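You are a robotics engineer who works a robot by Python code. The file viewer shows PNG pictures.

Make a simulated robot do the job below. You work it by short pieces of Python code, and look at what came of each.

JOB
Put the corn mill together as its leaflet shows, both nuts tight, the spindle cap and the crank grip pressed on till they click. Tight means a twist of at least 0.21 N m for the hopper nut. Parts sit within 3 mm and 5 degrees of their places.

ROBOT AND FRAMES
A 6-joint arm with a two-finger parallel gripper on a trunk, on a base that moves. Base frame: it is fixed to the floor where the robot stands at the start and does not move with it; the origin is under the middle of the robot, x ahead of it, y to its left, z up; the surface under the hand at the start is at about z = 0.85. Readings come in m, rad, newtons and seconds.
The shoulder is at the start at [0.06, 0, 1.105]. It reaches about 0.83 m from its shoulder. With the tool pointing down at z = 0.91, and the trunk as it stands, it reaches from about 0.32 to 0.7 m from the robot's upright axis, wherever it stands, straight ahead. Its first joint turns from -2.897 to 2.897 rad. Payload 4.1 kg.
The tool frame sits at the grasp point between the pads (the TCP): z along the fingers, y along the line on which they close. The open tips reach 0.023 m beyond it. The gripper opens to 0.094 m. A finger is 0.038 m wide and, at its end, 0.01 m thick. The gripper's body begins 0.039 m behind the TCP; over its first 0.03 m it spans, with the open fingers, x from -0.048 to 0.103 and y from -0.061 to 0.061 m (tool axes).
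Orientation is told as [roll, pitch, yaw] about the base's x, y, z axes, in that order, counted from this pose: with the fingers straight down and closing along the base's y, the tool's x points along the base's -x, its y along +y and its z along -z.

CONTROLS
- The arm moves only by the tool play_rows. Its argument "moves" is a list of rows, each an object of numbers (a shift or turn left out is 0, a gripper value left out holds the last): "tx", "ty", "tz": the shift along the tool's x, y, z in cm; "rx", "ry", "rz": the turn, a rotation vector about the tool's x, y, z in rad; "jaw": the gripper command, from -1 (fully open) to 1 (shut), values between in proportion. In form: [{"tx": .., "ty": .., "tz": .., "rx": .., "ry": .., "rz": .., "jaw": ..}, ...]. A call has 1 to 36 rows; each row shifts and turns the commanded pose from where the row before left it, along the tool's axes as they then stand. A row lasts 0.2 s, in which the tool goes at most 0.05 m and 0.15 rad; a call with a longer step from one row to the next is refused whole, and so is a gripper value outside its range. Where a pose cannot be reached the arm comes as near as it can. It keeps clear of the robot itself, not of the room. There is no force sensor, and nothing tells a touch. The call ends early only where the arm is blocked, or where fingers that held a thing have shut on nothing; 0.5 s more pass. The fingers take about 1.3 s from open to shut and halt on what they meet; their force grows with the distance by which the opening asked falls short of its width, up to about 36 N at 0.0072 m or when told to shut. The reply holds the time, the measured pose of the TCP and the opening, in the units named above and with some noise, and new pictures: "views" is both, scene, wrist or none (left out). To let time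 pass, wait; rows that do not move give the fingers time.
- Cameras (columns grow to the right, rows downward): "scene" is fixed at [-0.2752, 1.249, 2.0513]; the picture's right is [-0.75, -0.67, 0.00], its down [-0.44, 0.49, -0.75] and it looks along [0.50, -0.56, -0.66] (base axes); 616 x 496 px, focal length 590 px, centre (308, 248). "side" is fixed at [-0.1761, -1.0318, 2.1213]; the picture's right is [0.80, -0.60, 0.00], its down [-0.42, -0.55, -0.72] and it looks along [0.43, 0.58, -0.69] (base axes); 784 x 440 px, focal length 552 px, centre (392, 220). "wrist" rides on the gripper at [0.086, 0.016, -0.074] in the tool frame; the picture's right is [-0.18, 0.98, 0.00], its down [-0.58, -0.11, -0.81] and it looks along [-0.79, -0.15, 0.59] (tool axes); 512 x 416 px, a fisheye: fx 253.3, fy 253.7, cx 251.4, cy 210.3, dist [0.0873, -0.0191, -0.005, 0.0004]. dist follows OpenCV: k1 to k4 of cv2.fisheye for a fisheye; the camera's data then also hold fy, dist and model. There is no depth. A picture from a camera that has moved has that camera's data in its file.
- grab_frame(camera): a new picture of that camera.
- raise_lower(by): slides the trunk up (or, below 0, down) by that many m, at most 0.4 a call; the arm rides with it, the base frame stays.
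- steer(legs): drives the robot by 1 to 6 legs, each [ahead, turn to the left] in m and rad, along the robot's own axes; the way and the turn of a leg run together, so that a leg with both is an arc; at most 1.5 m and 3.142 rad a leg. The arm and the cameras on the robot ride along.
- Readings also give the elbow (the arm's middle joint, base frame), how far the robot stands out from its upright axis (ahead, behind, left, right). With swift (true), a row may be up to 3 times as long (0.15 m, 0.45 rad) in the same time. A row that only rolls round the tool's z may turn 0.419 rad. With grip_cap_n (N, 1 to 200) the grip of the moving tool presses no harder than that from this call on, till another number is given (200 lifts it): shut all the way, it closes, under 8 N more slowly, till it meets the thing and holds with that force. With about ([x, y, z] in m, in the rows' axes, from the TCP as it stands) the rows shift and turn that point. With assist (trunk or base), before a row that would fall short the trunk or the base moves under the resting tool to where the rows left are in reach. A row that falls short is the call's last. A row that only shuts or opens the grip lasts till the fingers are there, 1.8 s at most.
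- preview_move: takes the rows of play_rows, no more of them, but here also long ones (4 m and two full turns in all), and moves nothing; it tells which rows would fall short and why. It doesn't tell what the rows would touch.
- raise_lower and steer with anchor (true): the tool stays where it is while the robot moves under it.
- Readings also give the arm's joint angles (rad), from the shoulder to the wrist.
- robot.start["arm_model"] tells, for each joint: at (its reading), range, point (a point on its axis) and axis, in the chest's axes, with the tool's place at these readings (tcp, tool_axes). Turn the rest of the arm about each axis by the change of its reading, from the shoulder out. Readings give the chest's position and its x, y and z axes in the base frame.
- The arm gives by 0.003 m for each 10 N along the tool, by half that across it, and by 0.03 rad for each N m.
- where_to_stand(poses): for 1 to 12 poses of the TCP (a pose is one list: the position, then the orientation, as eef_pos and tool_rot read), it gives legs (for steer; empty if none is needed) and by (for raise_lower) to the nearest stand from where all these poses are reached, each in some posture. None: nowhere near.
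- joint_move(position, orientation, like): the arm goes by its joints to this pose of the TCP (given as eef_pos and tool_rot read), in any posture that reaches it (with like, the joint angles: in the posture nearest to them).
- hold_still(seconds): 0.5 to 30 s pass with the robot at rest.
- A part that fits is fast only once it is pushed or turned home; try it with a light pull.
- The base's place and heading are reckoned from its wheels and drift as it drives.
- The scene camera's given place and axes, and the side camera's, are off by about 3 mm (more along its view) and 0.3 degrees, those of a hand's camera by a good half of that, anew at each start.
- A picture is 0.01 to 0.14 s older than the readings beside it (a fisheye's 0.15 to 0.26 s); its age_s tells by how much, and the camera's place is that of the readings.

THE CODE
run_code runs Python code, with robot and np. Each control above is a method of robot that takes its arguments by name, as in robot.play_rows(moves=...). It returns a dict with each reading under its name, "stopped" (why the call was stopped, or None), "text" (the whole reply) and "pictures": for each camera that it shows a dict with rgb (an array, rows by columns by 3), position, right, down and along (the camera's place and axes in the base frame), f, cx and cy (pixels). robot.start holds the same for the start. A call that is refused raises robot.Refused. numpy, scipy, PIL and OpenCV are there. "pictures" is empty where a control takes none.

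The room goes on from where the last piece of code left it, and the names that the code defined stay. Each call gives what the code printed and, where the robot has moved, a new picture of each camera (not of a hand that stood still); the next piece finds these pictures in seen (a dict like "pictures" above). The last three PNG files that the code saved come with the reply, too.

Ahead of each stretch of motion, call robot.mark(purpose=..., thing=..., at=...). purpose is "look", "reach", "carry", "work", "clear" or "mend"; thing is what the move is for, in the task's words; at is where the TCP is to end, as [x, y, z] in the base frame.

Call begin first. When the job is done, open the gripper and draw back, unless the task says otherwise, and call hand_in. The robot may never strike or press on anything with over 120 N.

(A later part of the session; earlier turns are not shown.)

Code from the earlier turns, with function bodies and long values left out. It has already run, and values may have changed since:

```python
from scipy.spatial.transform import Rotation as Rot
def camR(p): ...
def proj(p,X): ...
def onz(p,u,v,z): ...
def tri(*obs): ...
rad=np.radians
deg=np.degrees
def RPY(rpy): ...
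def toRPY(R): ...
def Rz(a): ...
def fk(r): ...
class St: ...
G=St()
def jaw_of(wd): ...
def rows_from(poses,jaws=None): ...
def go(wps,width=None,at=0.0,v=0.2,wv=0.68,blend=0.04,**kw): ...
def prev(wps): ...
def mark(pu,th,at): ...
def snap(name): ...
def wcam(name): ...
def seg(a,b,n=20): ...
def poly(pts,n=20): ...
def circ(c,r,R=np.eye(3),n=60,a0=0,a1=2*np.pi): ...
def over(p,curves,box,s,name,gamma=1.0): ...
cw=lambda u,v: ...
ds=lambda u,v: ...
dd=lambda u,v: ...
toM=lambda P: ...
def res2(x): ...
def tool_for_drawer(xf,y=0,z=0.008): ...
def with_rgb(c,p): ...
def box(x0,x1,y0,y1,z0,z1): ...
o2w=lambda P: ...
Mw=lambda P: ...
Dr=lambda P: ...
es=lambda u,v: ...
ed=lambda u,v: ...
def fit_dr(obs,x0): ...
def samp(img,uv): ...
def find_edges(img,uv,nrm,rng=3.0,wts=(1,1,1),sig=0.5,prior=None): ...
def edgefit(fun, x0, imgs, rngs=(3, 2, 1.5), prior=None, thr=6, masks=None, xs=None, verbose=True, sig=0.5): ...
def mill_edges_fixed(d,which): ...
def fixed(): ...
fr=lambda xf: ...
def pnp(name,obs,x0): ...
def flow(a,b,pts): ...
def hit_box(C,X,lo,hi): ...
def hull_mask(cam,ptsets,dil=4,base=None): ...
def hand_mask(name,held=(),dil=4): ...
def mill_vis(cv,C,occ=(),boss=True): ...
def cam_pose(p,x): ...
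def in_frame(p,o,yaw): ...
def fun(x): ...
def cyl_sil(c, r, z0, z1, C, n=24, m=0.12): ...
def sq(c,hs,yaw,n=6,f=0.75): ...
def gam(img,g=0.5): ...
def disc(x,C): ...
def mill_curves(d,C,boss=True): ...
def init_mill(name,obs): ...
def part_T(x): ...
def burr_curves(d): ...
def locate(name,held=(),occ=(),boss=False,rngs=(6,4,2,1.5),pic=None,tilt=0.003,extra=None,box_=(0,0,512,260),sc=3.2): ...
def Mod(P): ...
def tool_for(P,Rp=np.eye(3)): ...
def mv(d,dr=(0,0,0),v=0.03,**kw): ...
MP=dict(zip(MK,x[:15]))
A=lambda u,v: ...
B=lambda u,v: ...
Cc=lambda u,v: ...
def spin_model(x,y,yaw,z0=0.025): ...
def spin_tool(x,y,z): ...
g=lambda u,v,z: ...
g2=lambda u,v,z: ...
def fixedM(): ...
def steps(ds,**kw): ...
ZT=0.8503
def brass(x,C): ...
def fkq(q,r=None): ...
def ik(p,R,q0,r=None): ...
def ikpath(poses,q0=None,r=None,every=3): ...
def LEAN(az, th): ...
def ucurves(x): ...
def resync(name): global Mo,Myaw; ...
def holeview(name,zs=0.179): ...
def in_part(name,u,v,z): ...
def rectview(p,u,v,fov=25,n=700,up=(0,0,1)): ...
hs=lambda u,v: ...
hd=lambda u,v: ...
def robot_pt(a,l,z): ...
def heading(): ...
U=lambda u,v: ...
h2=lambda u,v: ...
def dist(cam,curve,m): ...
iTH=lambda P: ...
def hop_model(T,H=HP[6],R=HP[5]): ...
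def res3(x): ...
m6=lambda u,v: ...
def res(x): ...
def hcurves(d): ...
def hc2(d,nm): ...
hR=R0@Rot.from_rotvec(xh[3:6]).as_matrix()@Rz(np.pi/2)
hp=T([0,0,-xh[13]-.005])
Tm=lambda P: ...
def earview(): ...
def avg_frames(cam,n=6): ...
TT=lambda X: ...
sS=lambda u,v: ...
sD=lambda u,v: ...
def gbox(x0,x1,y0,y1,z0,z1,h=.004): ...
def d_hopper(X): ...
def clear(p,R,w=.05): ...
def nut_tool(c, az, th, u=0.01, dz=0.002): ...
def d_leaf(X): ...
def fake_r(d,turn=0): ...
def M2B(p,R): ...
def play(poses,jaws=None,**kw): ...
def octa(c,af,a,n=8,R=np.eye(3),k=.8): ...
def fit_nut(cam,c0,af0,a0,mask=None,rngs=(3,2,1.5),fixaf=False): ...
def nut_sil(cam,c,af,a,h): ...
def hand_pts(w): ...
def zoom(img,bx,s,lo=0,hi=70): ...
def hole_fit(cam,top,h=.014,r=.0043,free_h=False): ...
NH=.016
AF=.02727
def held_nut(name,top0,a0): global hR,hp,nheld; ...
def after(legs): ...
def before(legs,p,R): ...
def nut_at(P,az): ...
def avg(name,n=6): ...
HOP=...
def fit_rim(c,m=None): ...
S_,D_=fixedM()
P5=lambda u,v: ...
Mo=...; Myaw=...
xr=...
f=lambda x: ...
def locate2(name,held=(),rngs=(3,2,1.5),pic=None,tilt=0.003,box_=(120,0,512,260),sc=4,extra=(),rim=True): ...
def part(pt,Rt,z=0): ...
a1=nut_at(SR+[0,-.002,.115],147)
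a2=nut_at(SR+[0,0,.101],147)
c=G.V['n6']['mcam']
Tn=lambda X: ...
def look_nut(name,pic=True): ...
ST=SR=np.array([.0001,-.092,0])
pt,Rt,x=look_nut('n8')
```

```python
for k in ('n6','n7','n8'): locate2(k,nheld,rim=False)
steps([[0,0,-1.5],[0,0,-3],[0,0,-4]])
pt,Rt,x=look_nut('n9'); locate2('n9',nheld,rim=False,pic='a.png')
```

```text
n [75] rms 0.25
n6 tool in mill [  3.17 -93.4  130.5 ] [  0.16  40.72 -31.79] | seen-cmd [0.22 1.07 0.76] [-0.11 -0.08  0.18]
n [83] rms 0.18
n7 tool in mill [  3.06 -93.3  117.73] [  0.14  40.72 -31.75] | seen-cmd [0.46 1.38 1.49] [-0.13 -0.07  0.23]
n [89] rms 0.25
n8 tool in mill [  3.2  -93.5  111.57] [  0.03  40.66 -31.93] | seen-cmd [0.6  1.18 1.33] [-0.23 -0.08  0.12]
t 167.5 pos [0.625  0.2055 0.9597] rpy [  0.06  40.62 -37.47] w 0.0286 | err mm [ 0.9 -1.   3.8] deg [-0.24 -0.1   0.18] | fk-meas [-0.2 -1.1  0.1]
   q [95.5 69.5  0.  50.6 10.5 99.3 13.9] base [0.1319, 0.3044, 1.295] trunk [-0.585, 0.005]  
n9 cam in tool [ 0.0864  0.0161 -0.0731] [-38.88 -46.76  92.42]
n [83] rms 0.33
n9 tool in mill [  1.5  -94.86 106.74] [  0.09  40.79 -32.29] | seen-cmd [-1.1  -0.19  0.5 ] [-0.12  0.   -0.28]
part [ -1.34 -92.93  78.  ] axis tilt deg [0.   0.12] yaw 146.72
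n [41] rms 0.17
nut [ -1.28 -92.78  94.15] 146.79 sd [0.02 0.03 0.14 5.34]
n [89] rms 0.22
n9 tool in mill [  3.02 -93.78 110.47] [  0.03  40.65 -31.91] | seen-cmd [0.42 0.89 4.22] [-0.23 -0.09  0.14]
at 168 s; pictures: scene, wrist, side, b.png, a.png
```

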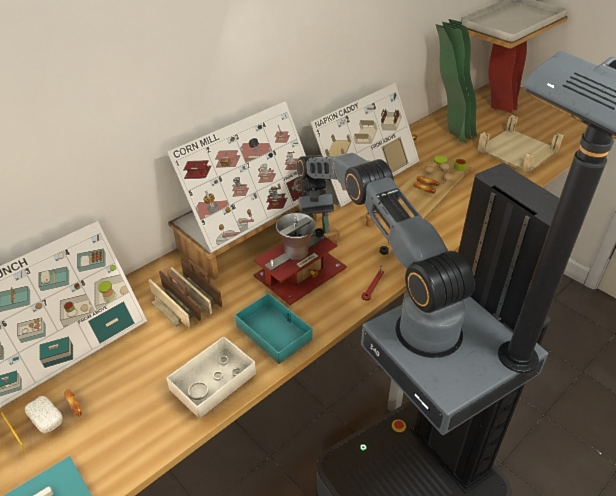

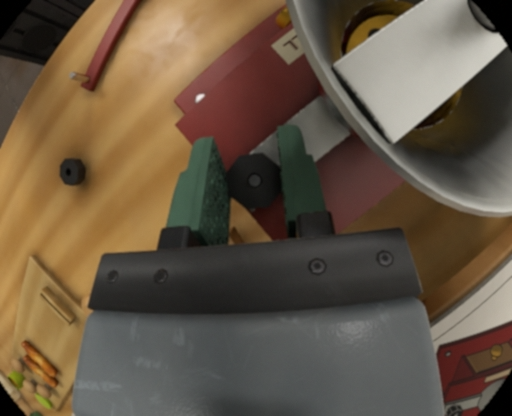

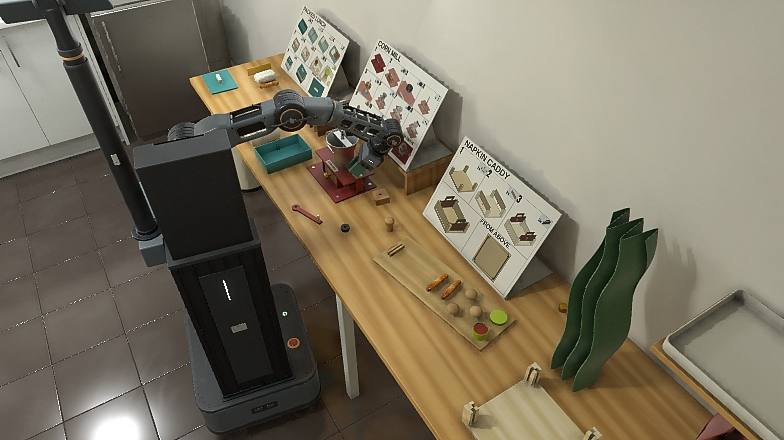

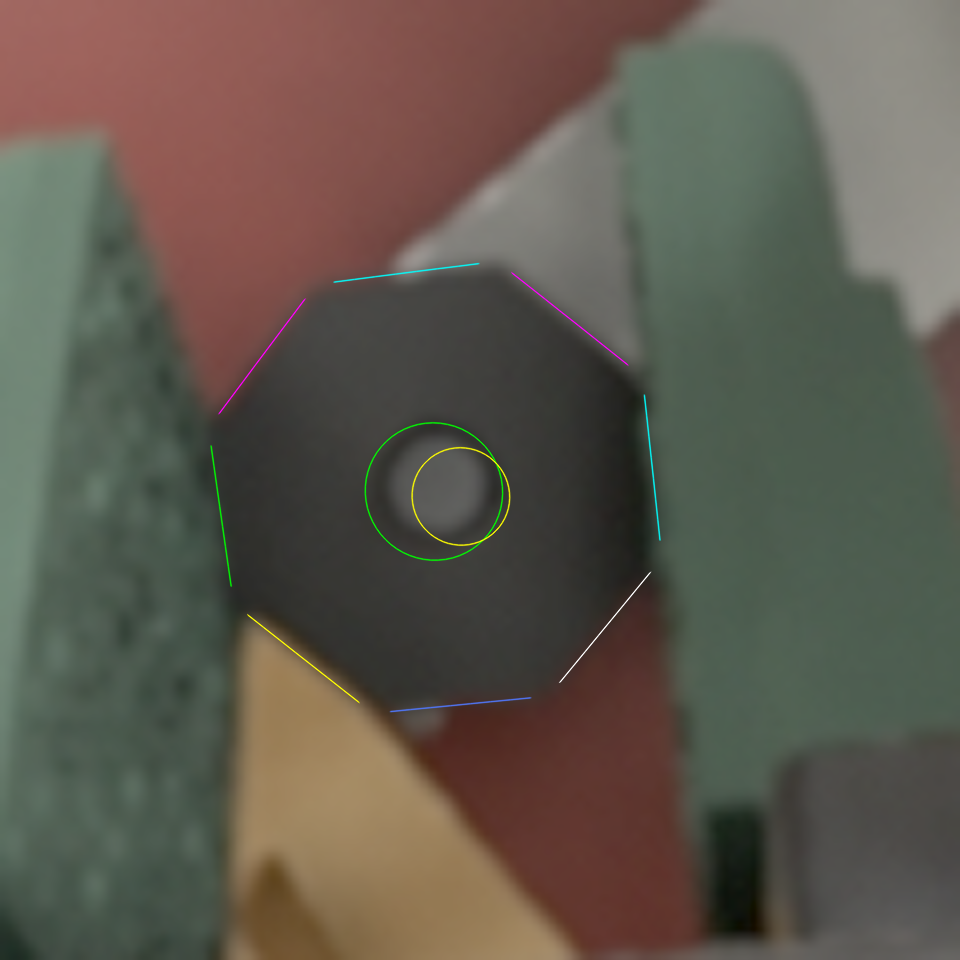

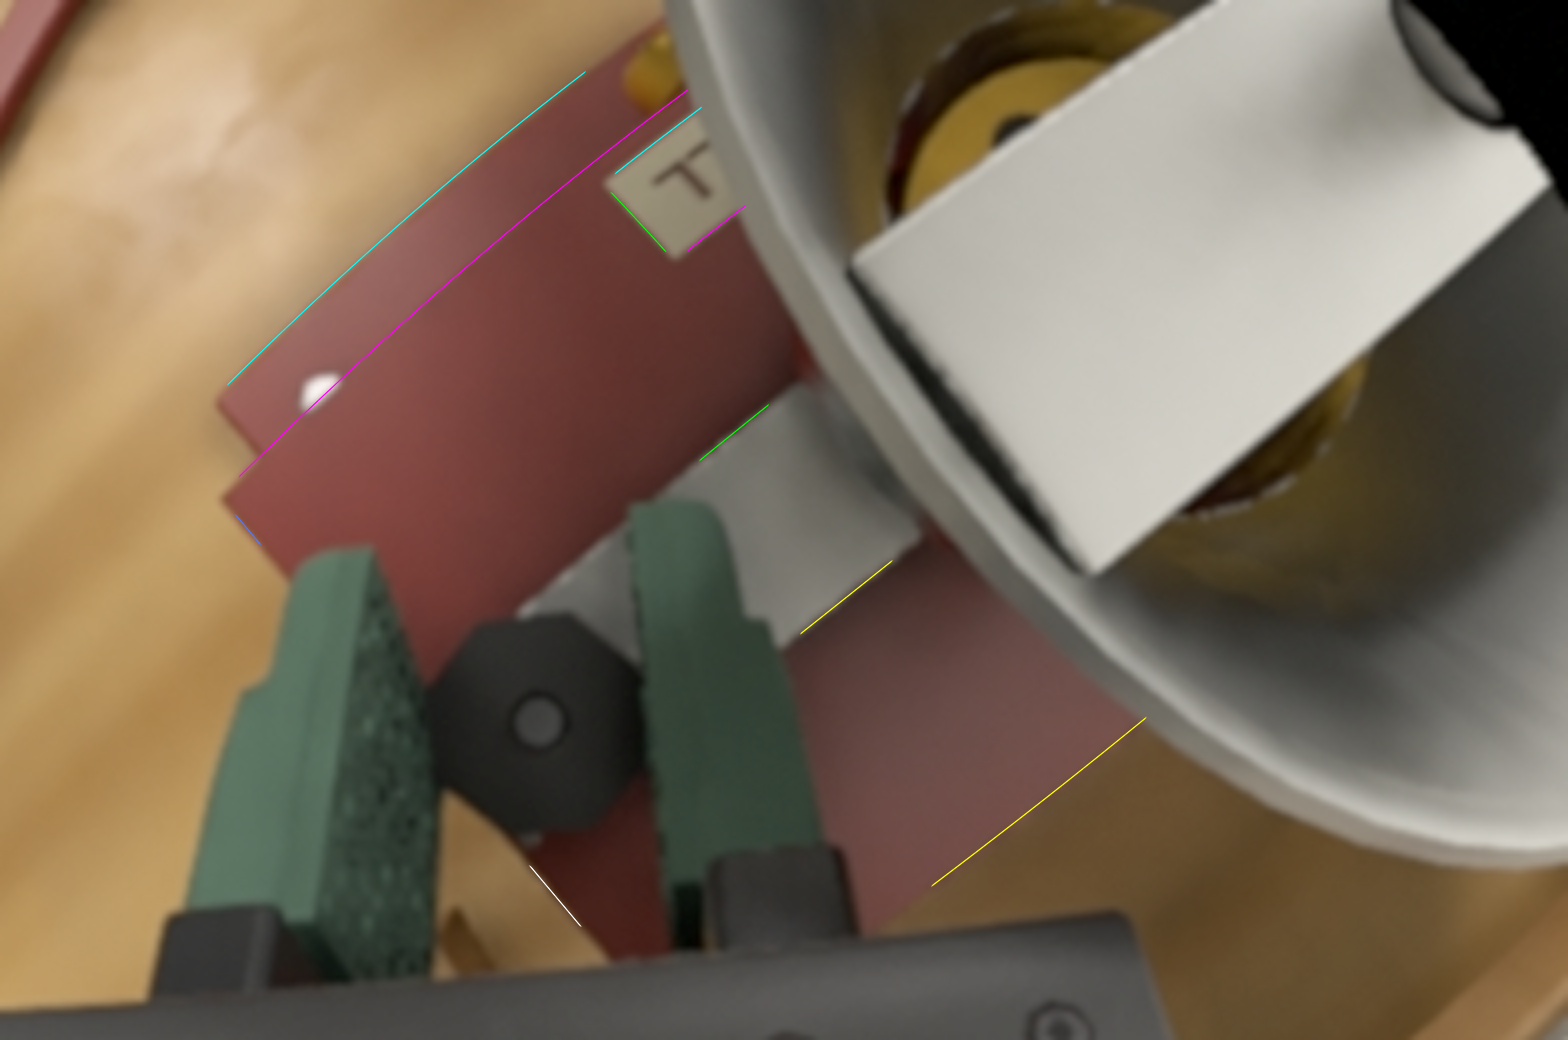

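```python
locate2.__defaults__=((),(4,2.5,1.5),None,0.0008,(120,0,512,260),4,(),False)
def sweep_poses(dpsi,dz=0.,ax=None,step=0.13,dxy=(0,0),zprof=None):
    ax=G.p+G.R@hp if ax is None else ax; n=max(2,int(np.ceil(abs(rad(dpsi))/step))+1); w=np.ones(n); w[0]=w[-1]=.5; s=np.cumsum(w)/w.sum(); d=Rz(Myaw)@np.array([dxy[0],dxy[1],0])*1e-3
    return [(ax+Rz(rad(dpsi)*k)@(G.p-ax)+[0,0,dz*1e-3*(k if zprof is None else zprof(k))]+d*k,Rz(rad(dpsi)*k)@G.R) for k in s]
def B2M(p,R): return Rz(Myaw).T@(p-Mo),Rz(Myaw).T@R
po=sweep_poses(-123,dz=0.7,zprof=lambda k:min(1,5*k))
print(robot.preview_move(moves=rows_from(po))['text'],clear(*B2M(po[-1][0]+[0,0,.003],po[-1][1]),w=.045))
mark('work','hopper nut',po[-1][0])
play(po)
pt,Rt,x=look_nut('n10'); locate2('n10',nheld,pic='a.png',box_=(0,0,512,260),sc=3)
```

```text
every row is in reach {'f': (14, 79), 'body': (8, 117), 'blk': (63, 155), 'cam': (46, 118), 'cyl': (49, 169)}
t 171.4 pos [0.6178 0.2067 0.959 ] rpy [   0.     41.08 -160.2 ] w 0.0286 | err mm [-0.3 -1.   2.4] deg [ 0.24 -0.16  0.49] | fk-meas [-0.3 -0.9  0.5]
   q [102.   39.2   0.  113.4  95.   29.2  44.5] base [0.1319, 0.3045, 1.295] trunk [-0.585, 0.005]  
n10 cam in tool [ 0.0858  0.0143 -0.0745] [-38.94 -46.75  92.43]
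n [89] rms 0.2
n10 tool in mill [ -2.79 -93.88 109.12] [  -0.02   41.1  -152.78] | seen-cmd [0.66 0.13 2.18] [ 0.28 -0.14  2.3 ]
part [  0.43 -92.3   80.39] axis tilt deg [-0.13 -0.28] yaw 26.3
n [42] rms 0.23
nut [  0.62 -92.53  96.89] 26.26 sd [0.04 0.04 0.2  7.58]
n [89] rms 0.2
n10 tool in mill [ -2.79 -93.88 109.12] [  -0.02   41.1  -152.78] | seen-cmd [0.66 0.13 2.18] [ 0.28 -0.14  2.3 ]
at 171 s; pictures: scene, wrist, side, b.png, a.png
```

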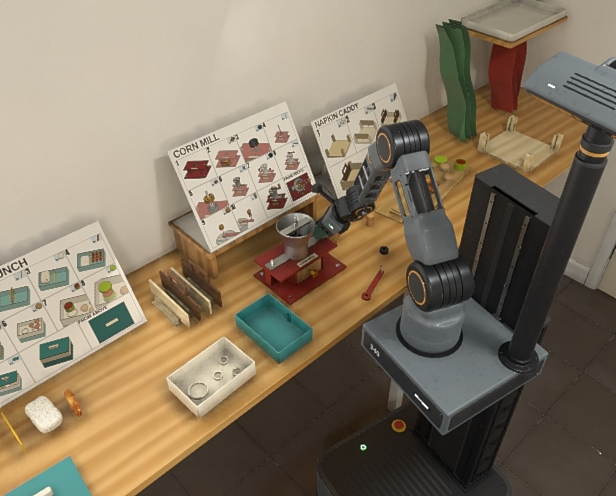

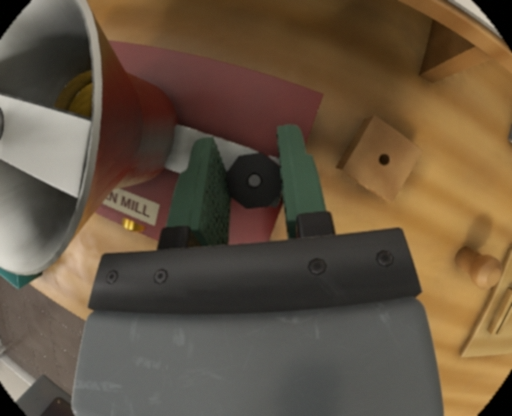

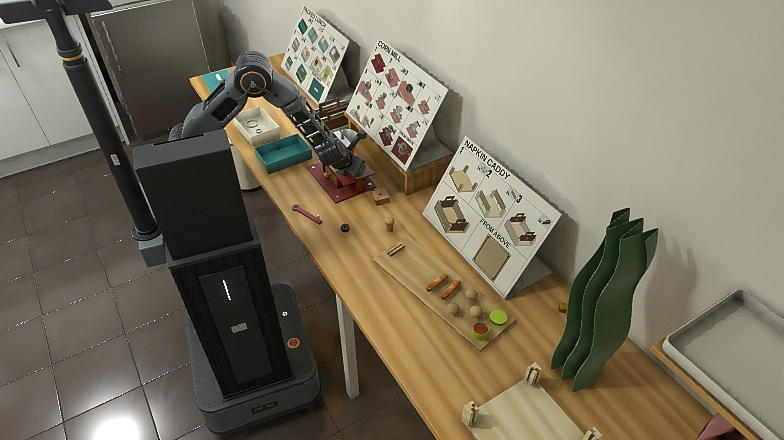

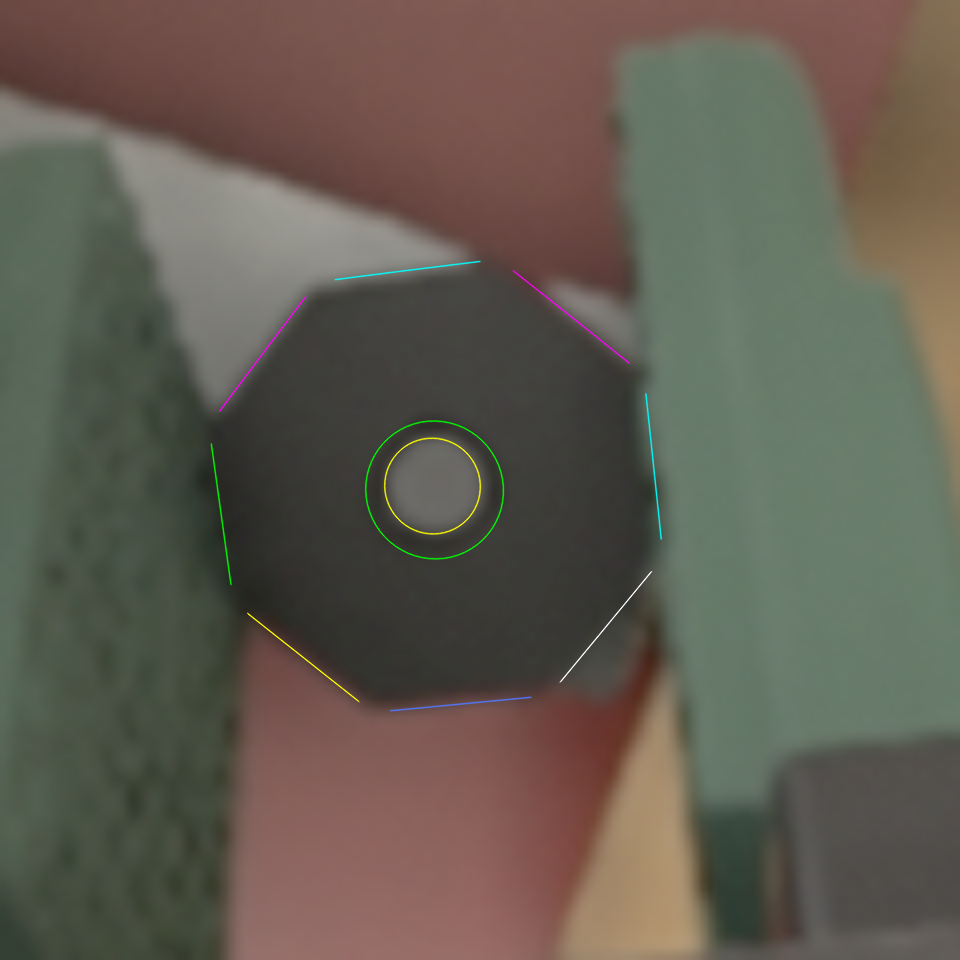

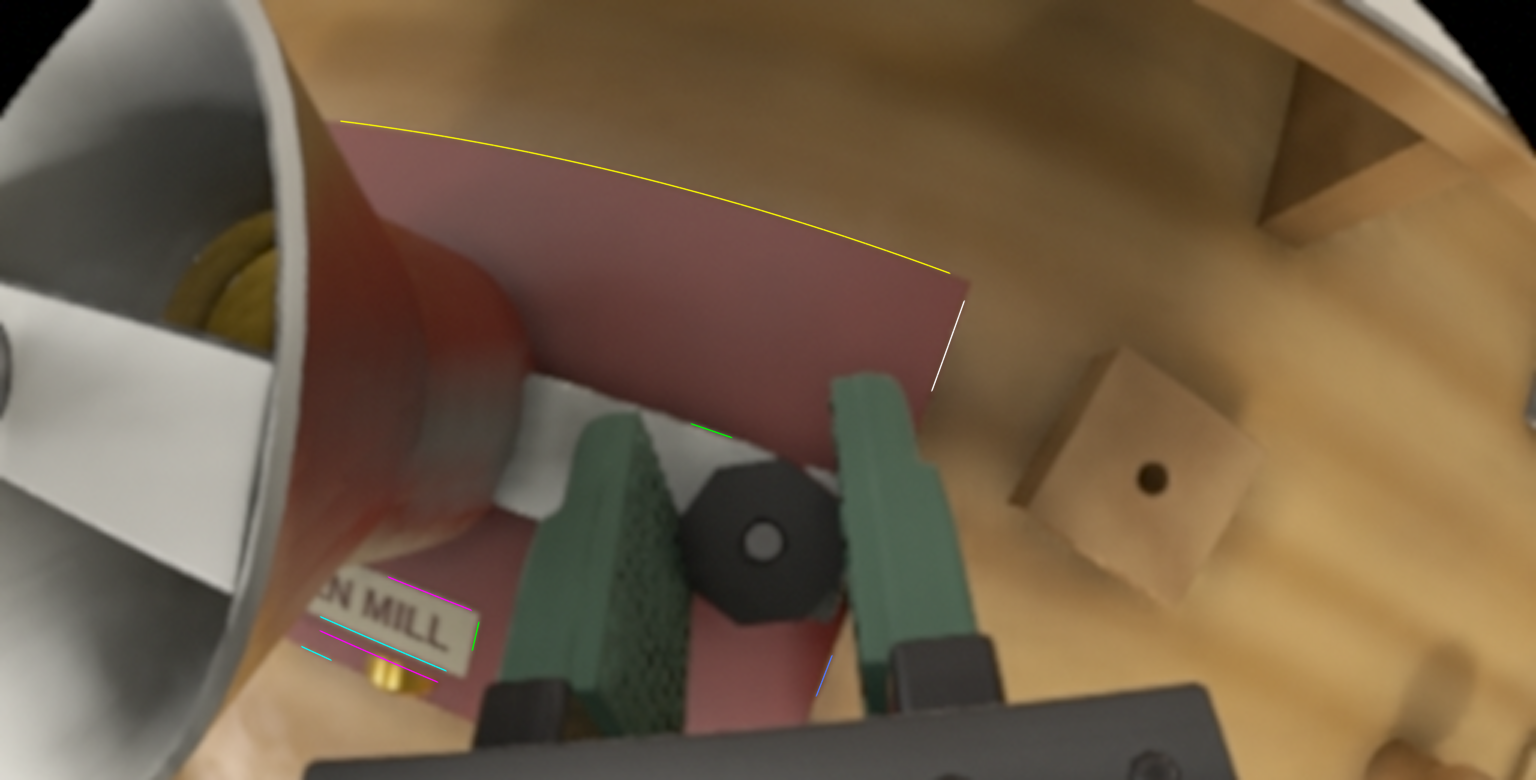

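```python
r=robot.grab_frame(camera='wrist'); print(r['text']); p=r['pictures']['wrist']; print(deg(toRPY(camR(p)@G.HER.T)))
S2=dict(S_); S2['rgb']=avg_frames('scene'); D2=dict(D_); D2['rgb']=avg_frames('side')
cv=[poly([[-.06,.112,.0675],[.06,.112,.0675],[.06,-.112,.0675],[-.06,-.112,.0675]]),poly([[-.1,.115,.006],[.065,.115,.006],[.065,-.115,.006],[-.1,-.115,.006]]),circ([0,0,.168],.056)]
pt,Rt=G.V['n10']['mill']; cv.append(pt+box(-.023,.023,-.049,.049,-.088,-.039)@Rt.T)
over(S2,cv,(245,170,365,310),9,'b.png',gamma=.7); over(D2,cv,(300,110,385,205),13,'c.png',gamma=.7)
c=G.V['n10']['mcam']; print('stand hole',onz(c,1152/3,478/3,.025),onz(G.V['n5']['mcam'],860/3.2,732/3.2,.025), tri((c,1152/3,478/3),(G.V['n5']['mcam'],860/3.2,732/3.2)))
c=wcam('n10'); print('stand hole base',onz(c,1152/3,478/3,ZT+.03),onz(wcam('n5'),860/3.2,732/3.2,ZT+.03))
```

```text
taken
[   0.0741   41.0847 -160.2206]
stand hole [ 0.0424 -0.1771  0.025 ] [ 0.0427 -0.1777  0.025 ] (array([ 0.0429, -0.1782,  0.0225]), array([0.0003, 0.0003]))
stand hole base [0.6516 0.1225 0.8803] [0.6554 0.1205 0.8803]
at 171 s; pictures: b.png, c.png
```

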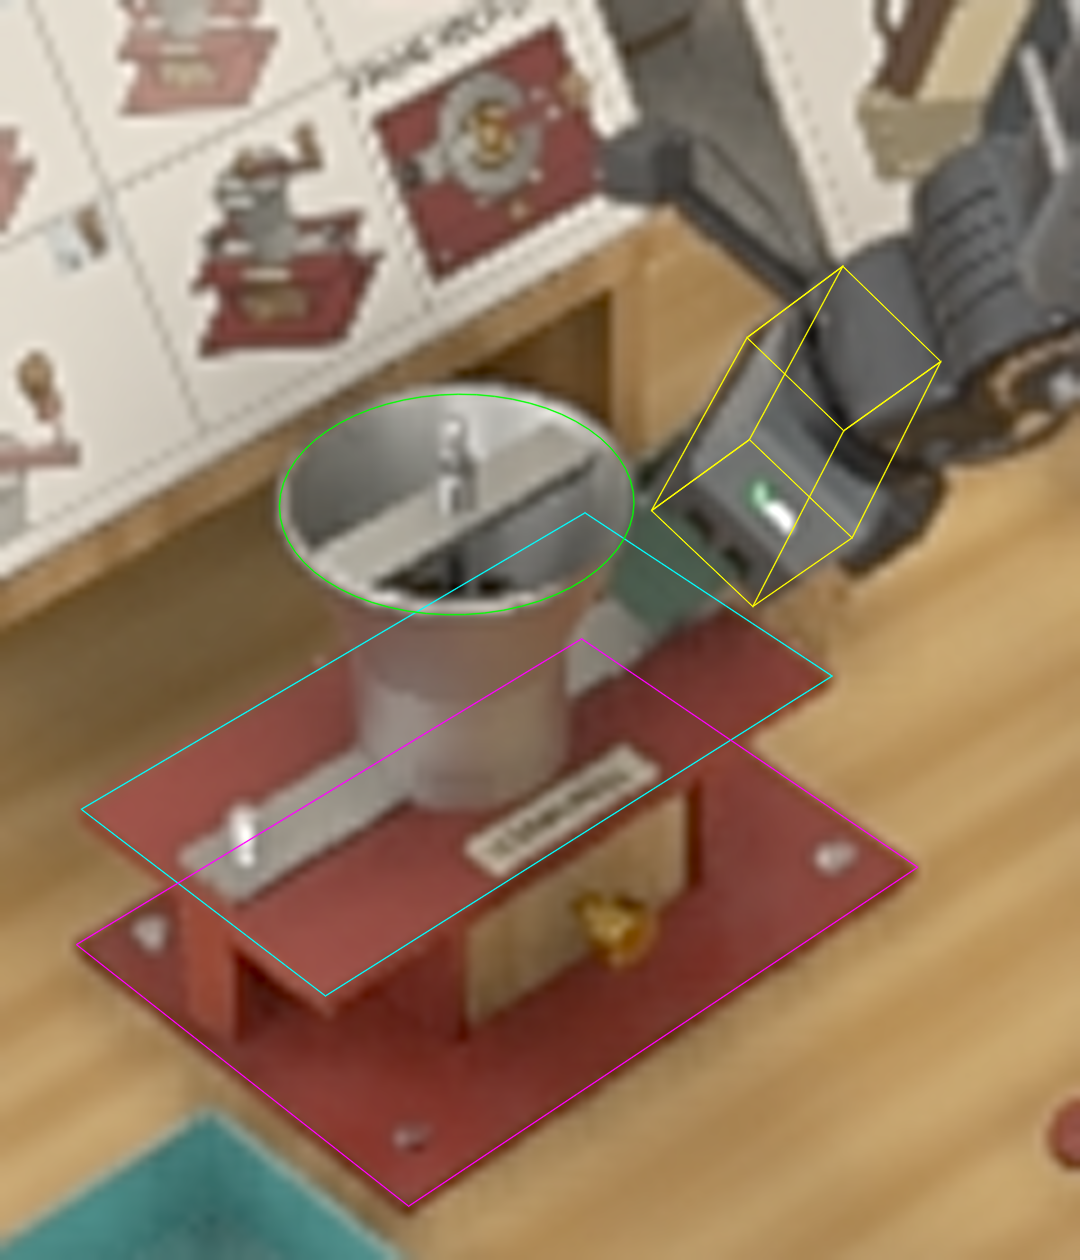

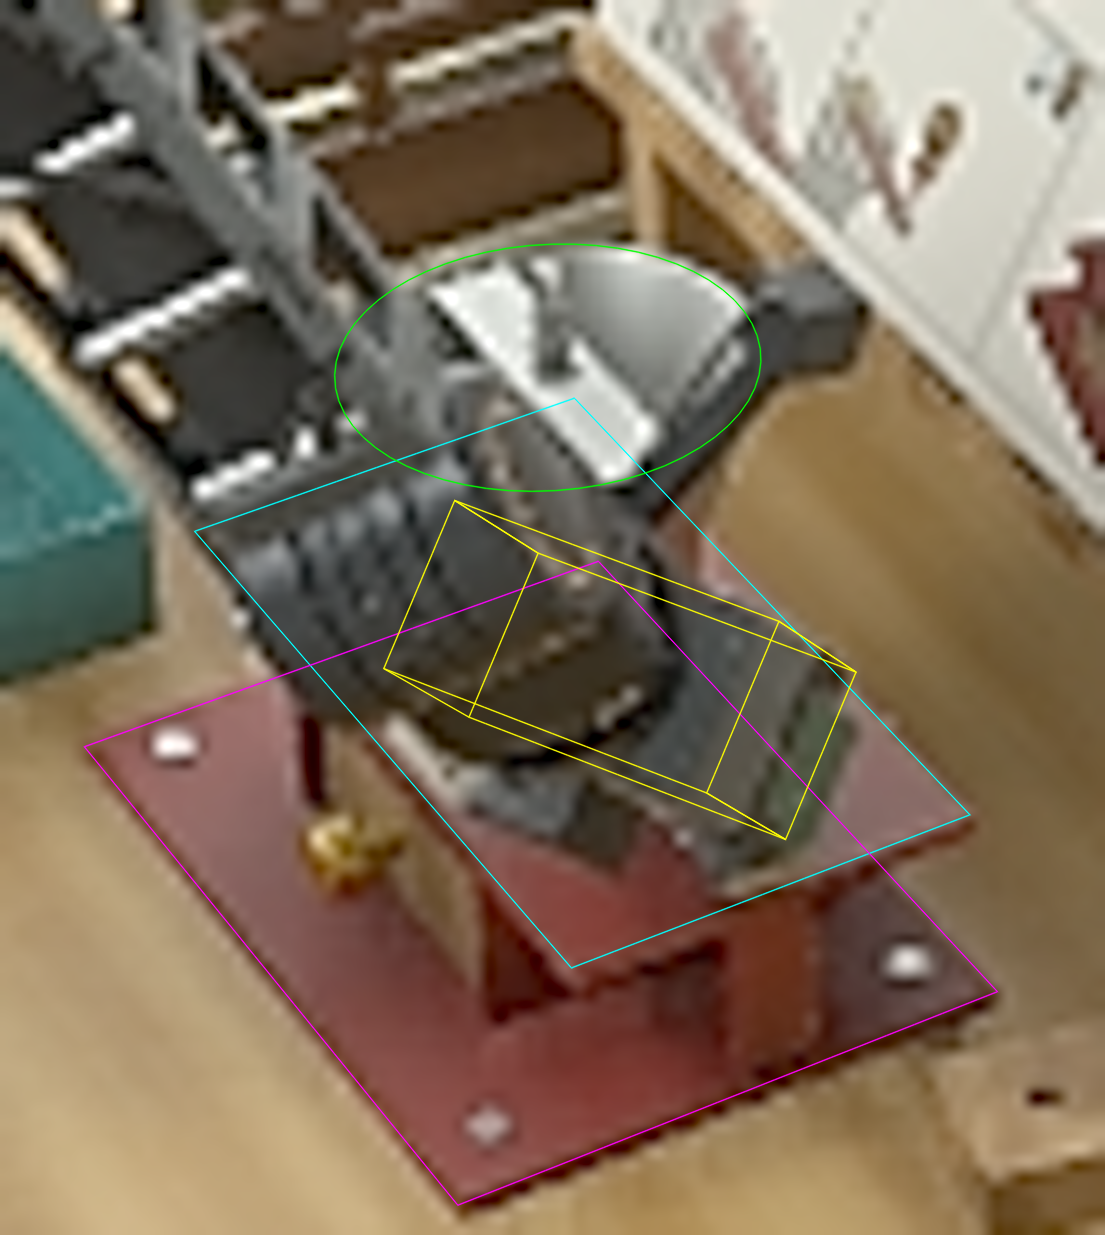

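```python
pt,Rt,x=look_nut('n10b',pic=False); print({k:v for k,v in G.V['n10b'].items() if k in('age_s','time_s')})
print(deg(toRPY(fk(G.r)[1])),deg(G.r['tool_rot']),deg(toRPY(G.R)),deg(Myaw))
```

```text
n10b cam in tool [ 0.0858  0.0143 -0.0745] [-38.94 -46.75  92.43]
n [89] rms 0.2
n10b tool in mill [ -2.78 -93.9  109.08] [  -0.02   41.1  -152.77] | seen-cmd [0.68 0.12 2.14] [ 0.28 -0.14  2.32]
part [  0.44 -92.31  80.35] axis tilt deg [-0.13 -0.28] yaw 26.32
n [42] rms 0.23
nut [  0.6  -92.53  96.76] 26.68 sd [0.04 0.04 0.2  7.77]
{'age_s': 0.193}
[  -0.0646   41.0121 -160.3174] [   0.       41.0811 -160.199 ] [   0.2292   40.8519 -160.5371] -5.612821461090255
at 171 s; pictures: none, as the robot has not moved
```

```python
def sweep_poses(dpsi,dz=0.,ax=None,step=0.145,dxy=(0,0),zprof=None):
    ax=G.p+G.R@hp if ax is None else ax; n=max(4,int(np.ceil(abs(rad(dpsi))/step+1.7))); w=np.ones(n); w[0]=.5; w[-2]=.65; w[-1]=.15; s=np.cumsum(w)/w.sum(); d=Rz(Myaw)@np.array([dxy[0],dxy[1],0])*1e-3
    return [(ax+Rz(rad(dpsi)*k)@(G.p-ax)+[0,0,dz*1e-3*(k if zprof is None else zprof(k))]+d*k,Rz(rad(dpsi)*k)@G.R) for k in s]
def back(dpsi,dz,cap=18,dxy=(0,0)):
    po=sweep_poses(dpsi,dz,dxy=dxy); po=[(G.p,G.R)]+po+[po[-1]]; jw=[jaw_of(.042)]+[None]*(len(po)-2)+[1.0]
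    return play(po,jw,grip_cap_n=cap)
def stroke(dpsi=-135,dz=-1.5): return play(sweep_poses(dpsi,dz))
def nut_state(name,az=None,pic=True):
    snap(name); pt,Rt=locate2(name,nheld); c=G.V[name]['mcam']; R=Rt@hR; a=np.arctan2(R[1,0],R[0,0]); m=hand_mask(name,dil=1); best=None
    for da in (0,-15,15):
        f=lambda x:octa(x[:3],AF,x[3]); x=edgefit(lambda x:[[proj(c,X) for X in f(x)]],[ST[0],ST[1],G.nz,a+rad(da)],[c['rgb']],rngs=(3,2,1.5),masks=[m],thr=3,verbose=False)
        mm,nr,ok=G.Ms[0]; e=np.abs(((np.vstack([proj(c,X) for X in f(x)])-mm)*nr).sum(1)[ok]).mean()
        if best is None or e<best[0]: best=(e,x)
    x=best[1]; G.nz=x[2]; print('  NUT top',(x[:3]*1e3).round(2),'hand az',deg(a).round(2),'nut - hand',((deg(x[3]-a)+22.5)%45-22.5).round(1),'e',round(best[0],2))
    if pic: over(c,octa(x[:3],AF,x[3])+[circ([ST[0],ST[1],.092],.0031)],(190,110,330,250),6,'b.png',gamma=.6)
    return x
G.nz=.0964
back(133.5,-1.0); nut_state('n11',pic=False)
stroke(); x=nut_state('n12')
```

```text
t 177.2 pos [0.6252 0.2063 0.9545] rpy [  0.29  40.85 -26.76] w 0.0291 | err mm [ 0.8 -0.7 -1.1] deg [ 0.04 -0.02  0.24] | fk-meas [-0.3 -1.1  0.8]
   q [ 93.5  71.4   0.   47.7   5.  101.5   6.5] base [0.1319, 0.3044, 1.295] trunk [-0.585, 0.005]  
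n11 cam in tool [ 0.0869  0.0167 -0.0735] [-38.81 -46.84  92.39]
n [91] rms 0.25
n11 tool in mill [  3.   -93.28 105.36] [  0.27  40.9  -21.22] | seen-cmd [ 0.09  0.84 -0.58] [0.05 0.03 0.17]
  NUT top [ -0.01 -91.74  97.53] hand az 157.67 nut - hand 2.1 e 0.18
t 181.1 pos [0.6192 0.2072 0.9534] rpy [   0.17   40.68 -161.92] w 0.0291 | err mm [ 1.1 -0.6 -0.7] deg [-0.01  0.18  0.16] | fk-meas [-1.3 -1.4  1.7]
   q [101.5  39.5   0.  113.9  98.7  28.   42.4] base [0.1319, 0.3045, 1.295] trunk [-0.585, 0.005]  
n12 cam in tool [ 0.0862  0.0155 -0.0754] [-38.83 -46.82  92.4 ]
n [88] rms 0.21
n12 tool in mill [ -2.55 -93.47 104.28] [   0.17   40.7  -155.54] | seen-cmd [ 0.94  0.46 -0.16] [-0.02  0.16  0.93]
  NUT top [  0.7  -92.47  96.52] hand az 23.43 nut - hand 2.7 e 0.27
at 181 s; pictures: scene, wrist, side, b.png
```

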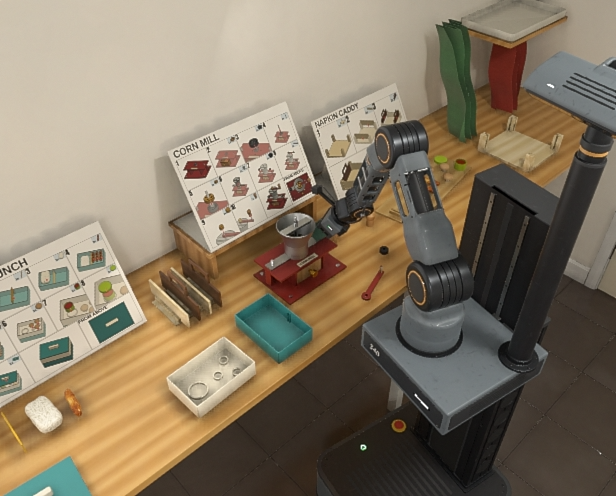

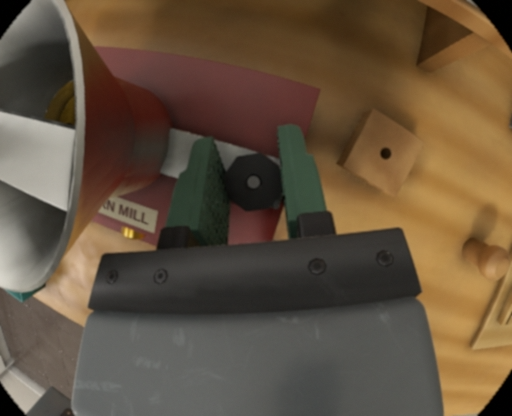

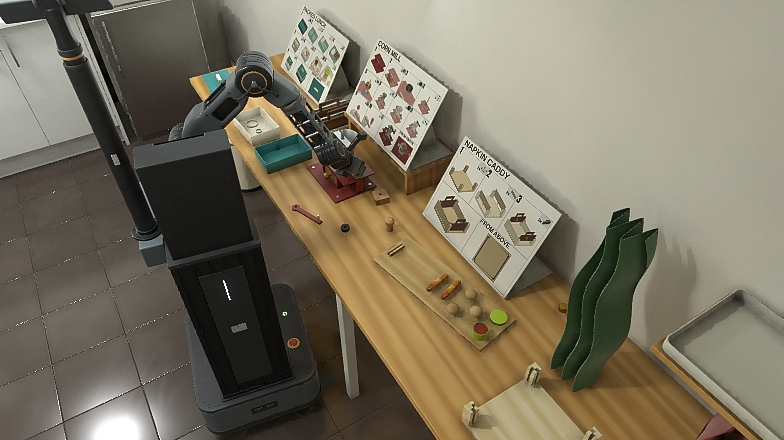

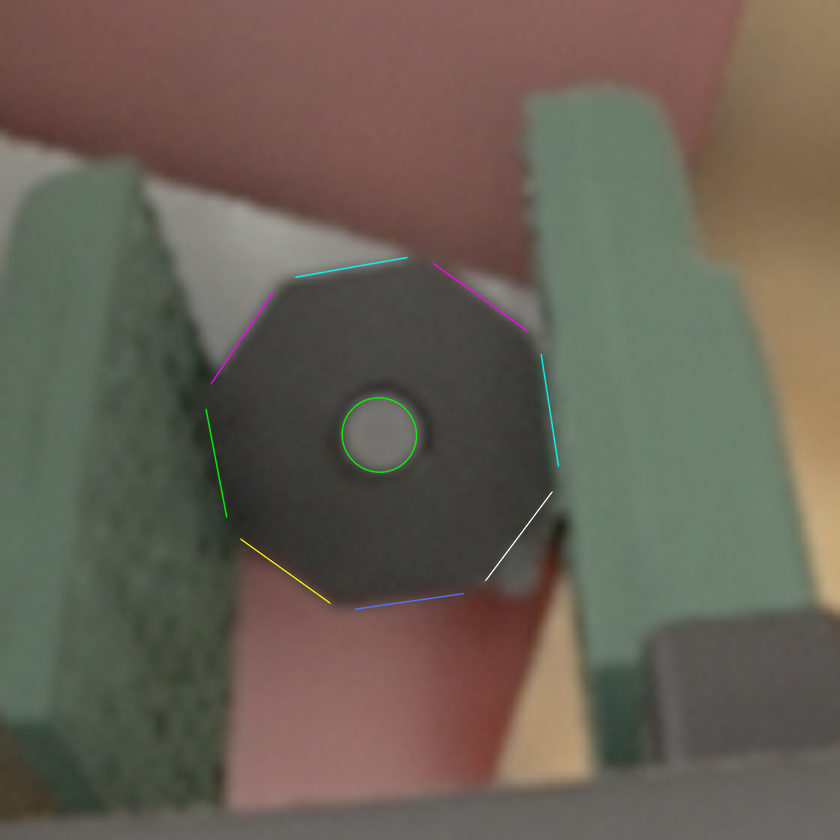

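```python
def lag(): return float(deg(Rot.from_matrix(RPY(G.r['tool_rot'])@G.R.T).as_rotvec())[2])
def rel(name,x):
    R=G.V[name]['mill'][1]@hR; return float((deg(x[3]-np.arctan2(R[1,0],R[0,0]))+22.5)%45-22.5)
def cycle(k,up=1.5,dn=-1.3):
    back(135,up); x0=nut_state(k+'a',pic=False); w0=G.r['grip_width']
    stroke(dz=dn); x1=nut_state(k+'b'); w1=G.r['grip_width']
    s=rel(k+'b',x1)-rel(k+'a',x0); print('==> slip',round(s,1),'dz',round((x1[2]-x0[2])*1e3,2),'lag',round(lag(),2),'dw',round((w1-w0)*1e3,1))
    return abs(s)>3 or lag()>.6 or w1-w0>.0005
t_=cycle('n13',up=2.2)
```

```text
t 186.8 pos [0.6265 0.2053 0.9557] rpy [  0.17  40.97 -26.76] w 0.0289 | err mm [ 2.1 -1.7 -0.6] deg [0.01 0.12 0.32] | fk-meas [ 0.  -0.9  0.8]
   q [ 93.5  71.3   0.   47.6   4.9 101.7   6.4] base [0.1319, 0.3044, 1.295] trunk [-0.585, 0.005]  
n13a cam in tool [ 0.0872  0.0168 -0.0731] [-38.81 -46.78  92.24]
n [91] rms 0.22
n13a tool in mill [  3.54 -93.46 106.3 ] [  0.15  41.03 -21.17] | seen-cmd [ 0.63  0.66 -0.34] [0.01 0.19 0.31]
  NUT top [ -0.01 -91.77  97.07] hand az 157.8 nut - hand 1.3 e 0.23
t 190.7 pos [0.6184 0.2064 0.9551] rpy [  -0.06   40.79 -162.09] w 0.0289 | err mm [ 0.3 -1.4  0.1] deg [0.19 0.12 0.13] | fk-meas [-0.5 -0.2  0.6]
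   q [101.6  39.3   0.  114.   98.5  28.1  42.7] base [0.1319, 0.3044, 1.295] trunk [-0.585, 0.005]  
n13b cam in tool [ 0.0851  0.0141 -0.0759] [-38.91 -46.6   92.5 ]
n [90] rms 0.21
n13b tool in mill [ -3.15 -93.85 105.13] [  -0.06   40.82 -155.56] | seen-cmd [ 0.34  0.08 -0.21] [0.19 0.12 1.05]
  NUT top [  0.52 -92.35  95.25] hand az 23.55 nut - hand 1.8 e 0.21
==> slip 0.5 dz -1.83 lag 0.13 dw 0.0
at 191 s; pictures: scene, wrist, side, b.png
```

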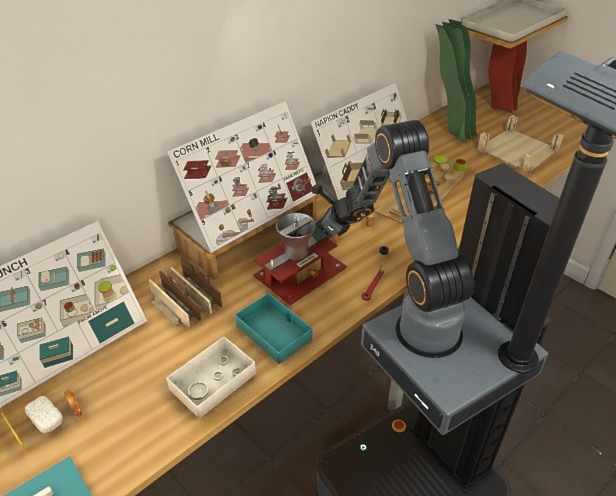

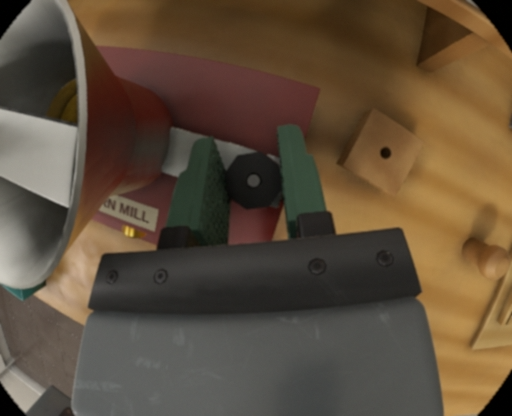

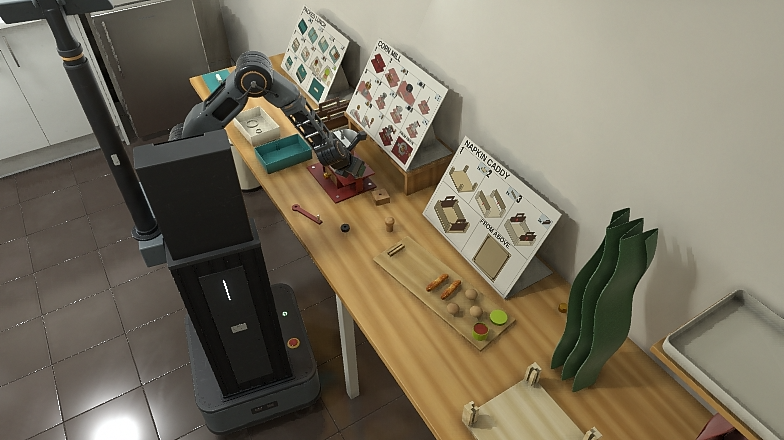

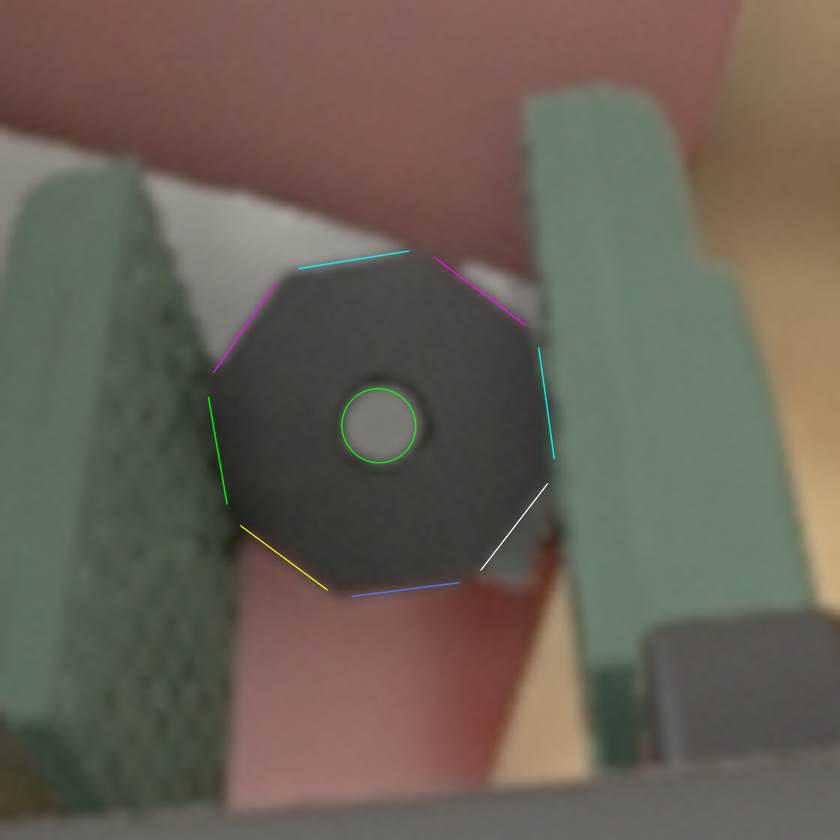

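```python
def cycle(k,up=1.0,dn=-1.0,fixed=False):
    back(135,up); x0=nut_state(k+'a',pic=False); w0=G.r['grip_width']
    if fixed: G.V[k+'a']['S']=avg_frames('scene',4); G.V[k+'a']['D']=avg_frames('side',4)
    stroke(dz=dn); x1=nut_state(k+'b'); w1=G.r['grip_width']
    s=rel(k+'b',x1)-rel(k+'a',x0); print('==> slip',round(s,1),'dz',round((x1[2]-x0[2])*1e3,2),'lag',round(lag(),2),'dw',round((w1-w0)*1e3,1))
    return abs(s)>3 or lag()>.6 or w1-w0>.0005
t_=cycle('n14',fixed=True)
cv=[circ([0,-.092,z],.0145) for z in (.073,.096)]
over(with_rgb(S_,{'rgb':G.V['n14a']['S']}),cv,(300,210,345,255),20,'a.png',gamma=.6); over(with_rgb(D_,{'rgb':G.V['n14a']['D']}),cv,(338,150,378,190),22,'c.png',gamma=.6)
```

```text
t 196.6 pos [0.6256 0.2054 0.9551] rpy [  0.17  40.91 -26.7 ] w 0.029 | err mm [ 1.2 -1.6 -0.9] deg [-0.01  0.07  0.37] | fk-meas [0.9 0.5 0.3]
   q [ 93.5  71.5   0.   47.4   5.  101.7   6.4] base [0.1319, 0.3045, 1.295] trunk [-0.585, 0.005]  
n14a cam in tool [ 0.0876  0.0181 -0.0738] [-38.84 -46.9   92.32]
n [92] rms 0.21
n14a tool in mill [  3.53 -93.46 106.12] [  0.17  40.95 -21.2 ] | seen-cmd [ 0.62  0.66 -0.23] [-0.01  0.11  0.27]
  NUT top [  0.04 -91.69  96.82] hand az 157.77 nut - hand 1.2 e 0.25
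t 200.6 pos [0.6175 0.2073 0.9549] rpy [   0.29   40.74 -162.03] w 0.029 | err mm [-0.6 -0.5 -0.1] deg [-0.08  0.1  -0.03] | fk-meas [ 0.2 -1.  -0.2]
   q [101.5  39.4   0.  114.   98.8  27.9  42.4] base [0.1319, 0.3045, 1.295] trunk [-0.585, 0.005]  
n14b cam in tool [ 0.0868  0.0157 -0.0745] [-38.74 -46.86  92.31]
n [85] rms 0.22
n14b tool in mill [ -3.13 -93.65 105.16] [   0.26   40.75 -156.4 ] | seen-cmd [ 0.36  0.28 -0.18] [-0.06  0.09  0.01]
  NUT top [  0.51 -92.38  95.18] hand az 22.51 nut - hand 1.4 e 0.21
==> slip 0.2 dz -1.64 lag -0.03 dw 0.0
at 201 s; pictures: scene, wrist, side, b.png, a.png, c.png
```

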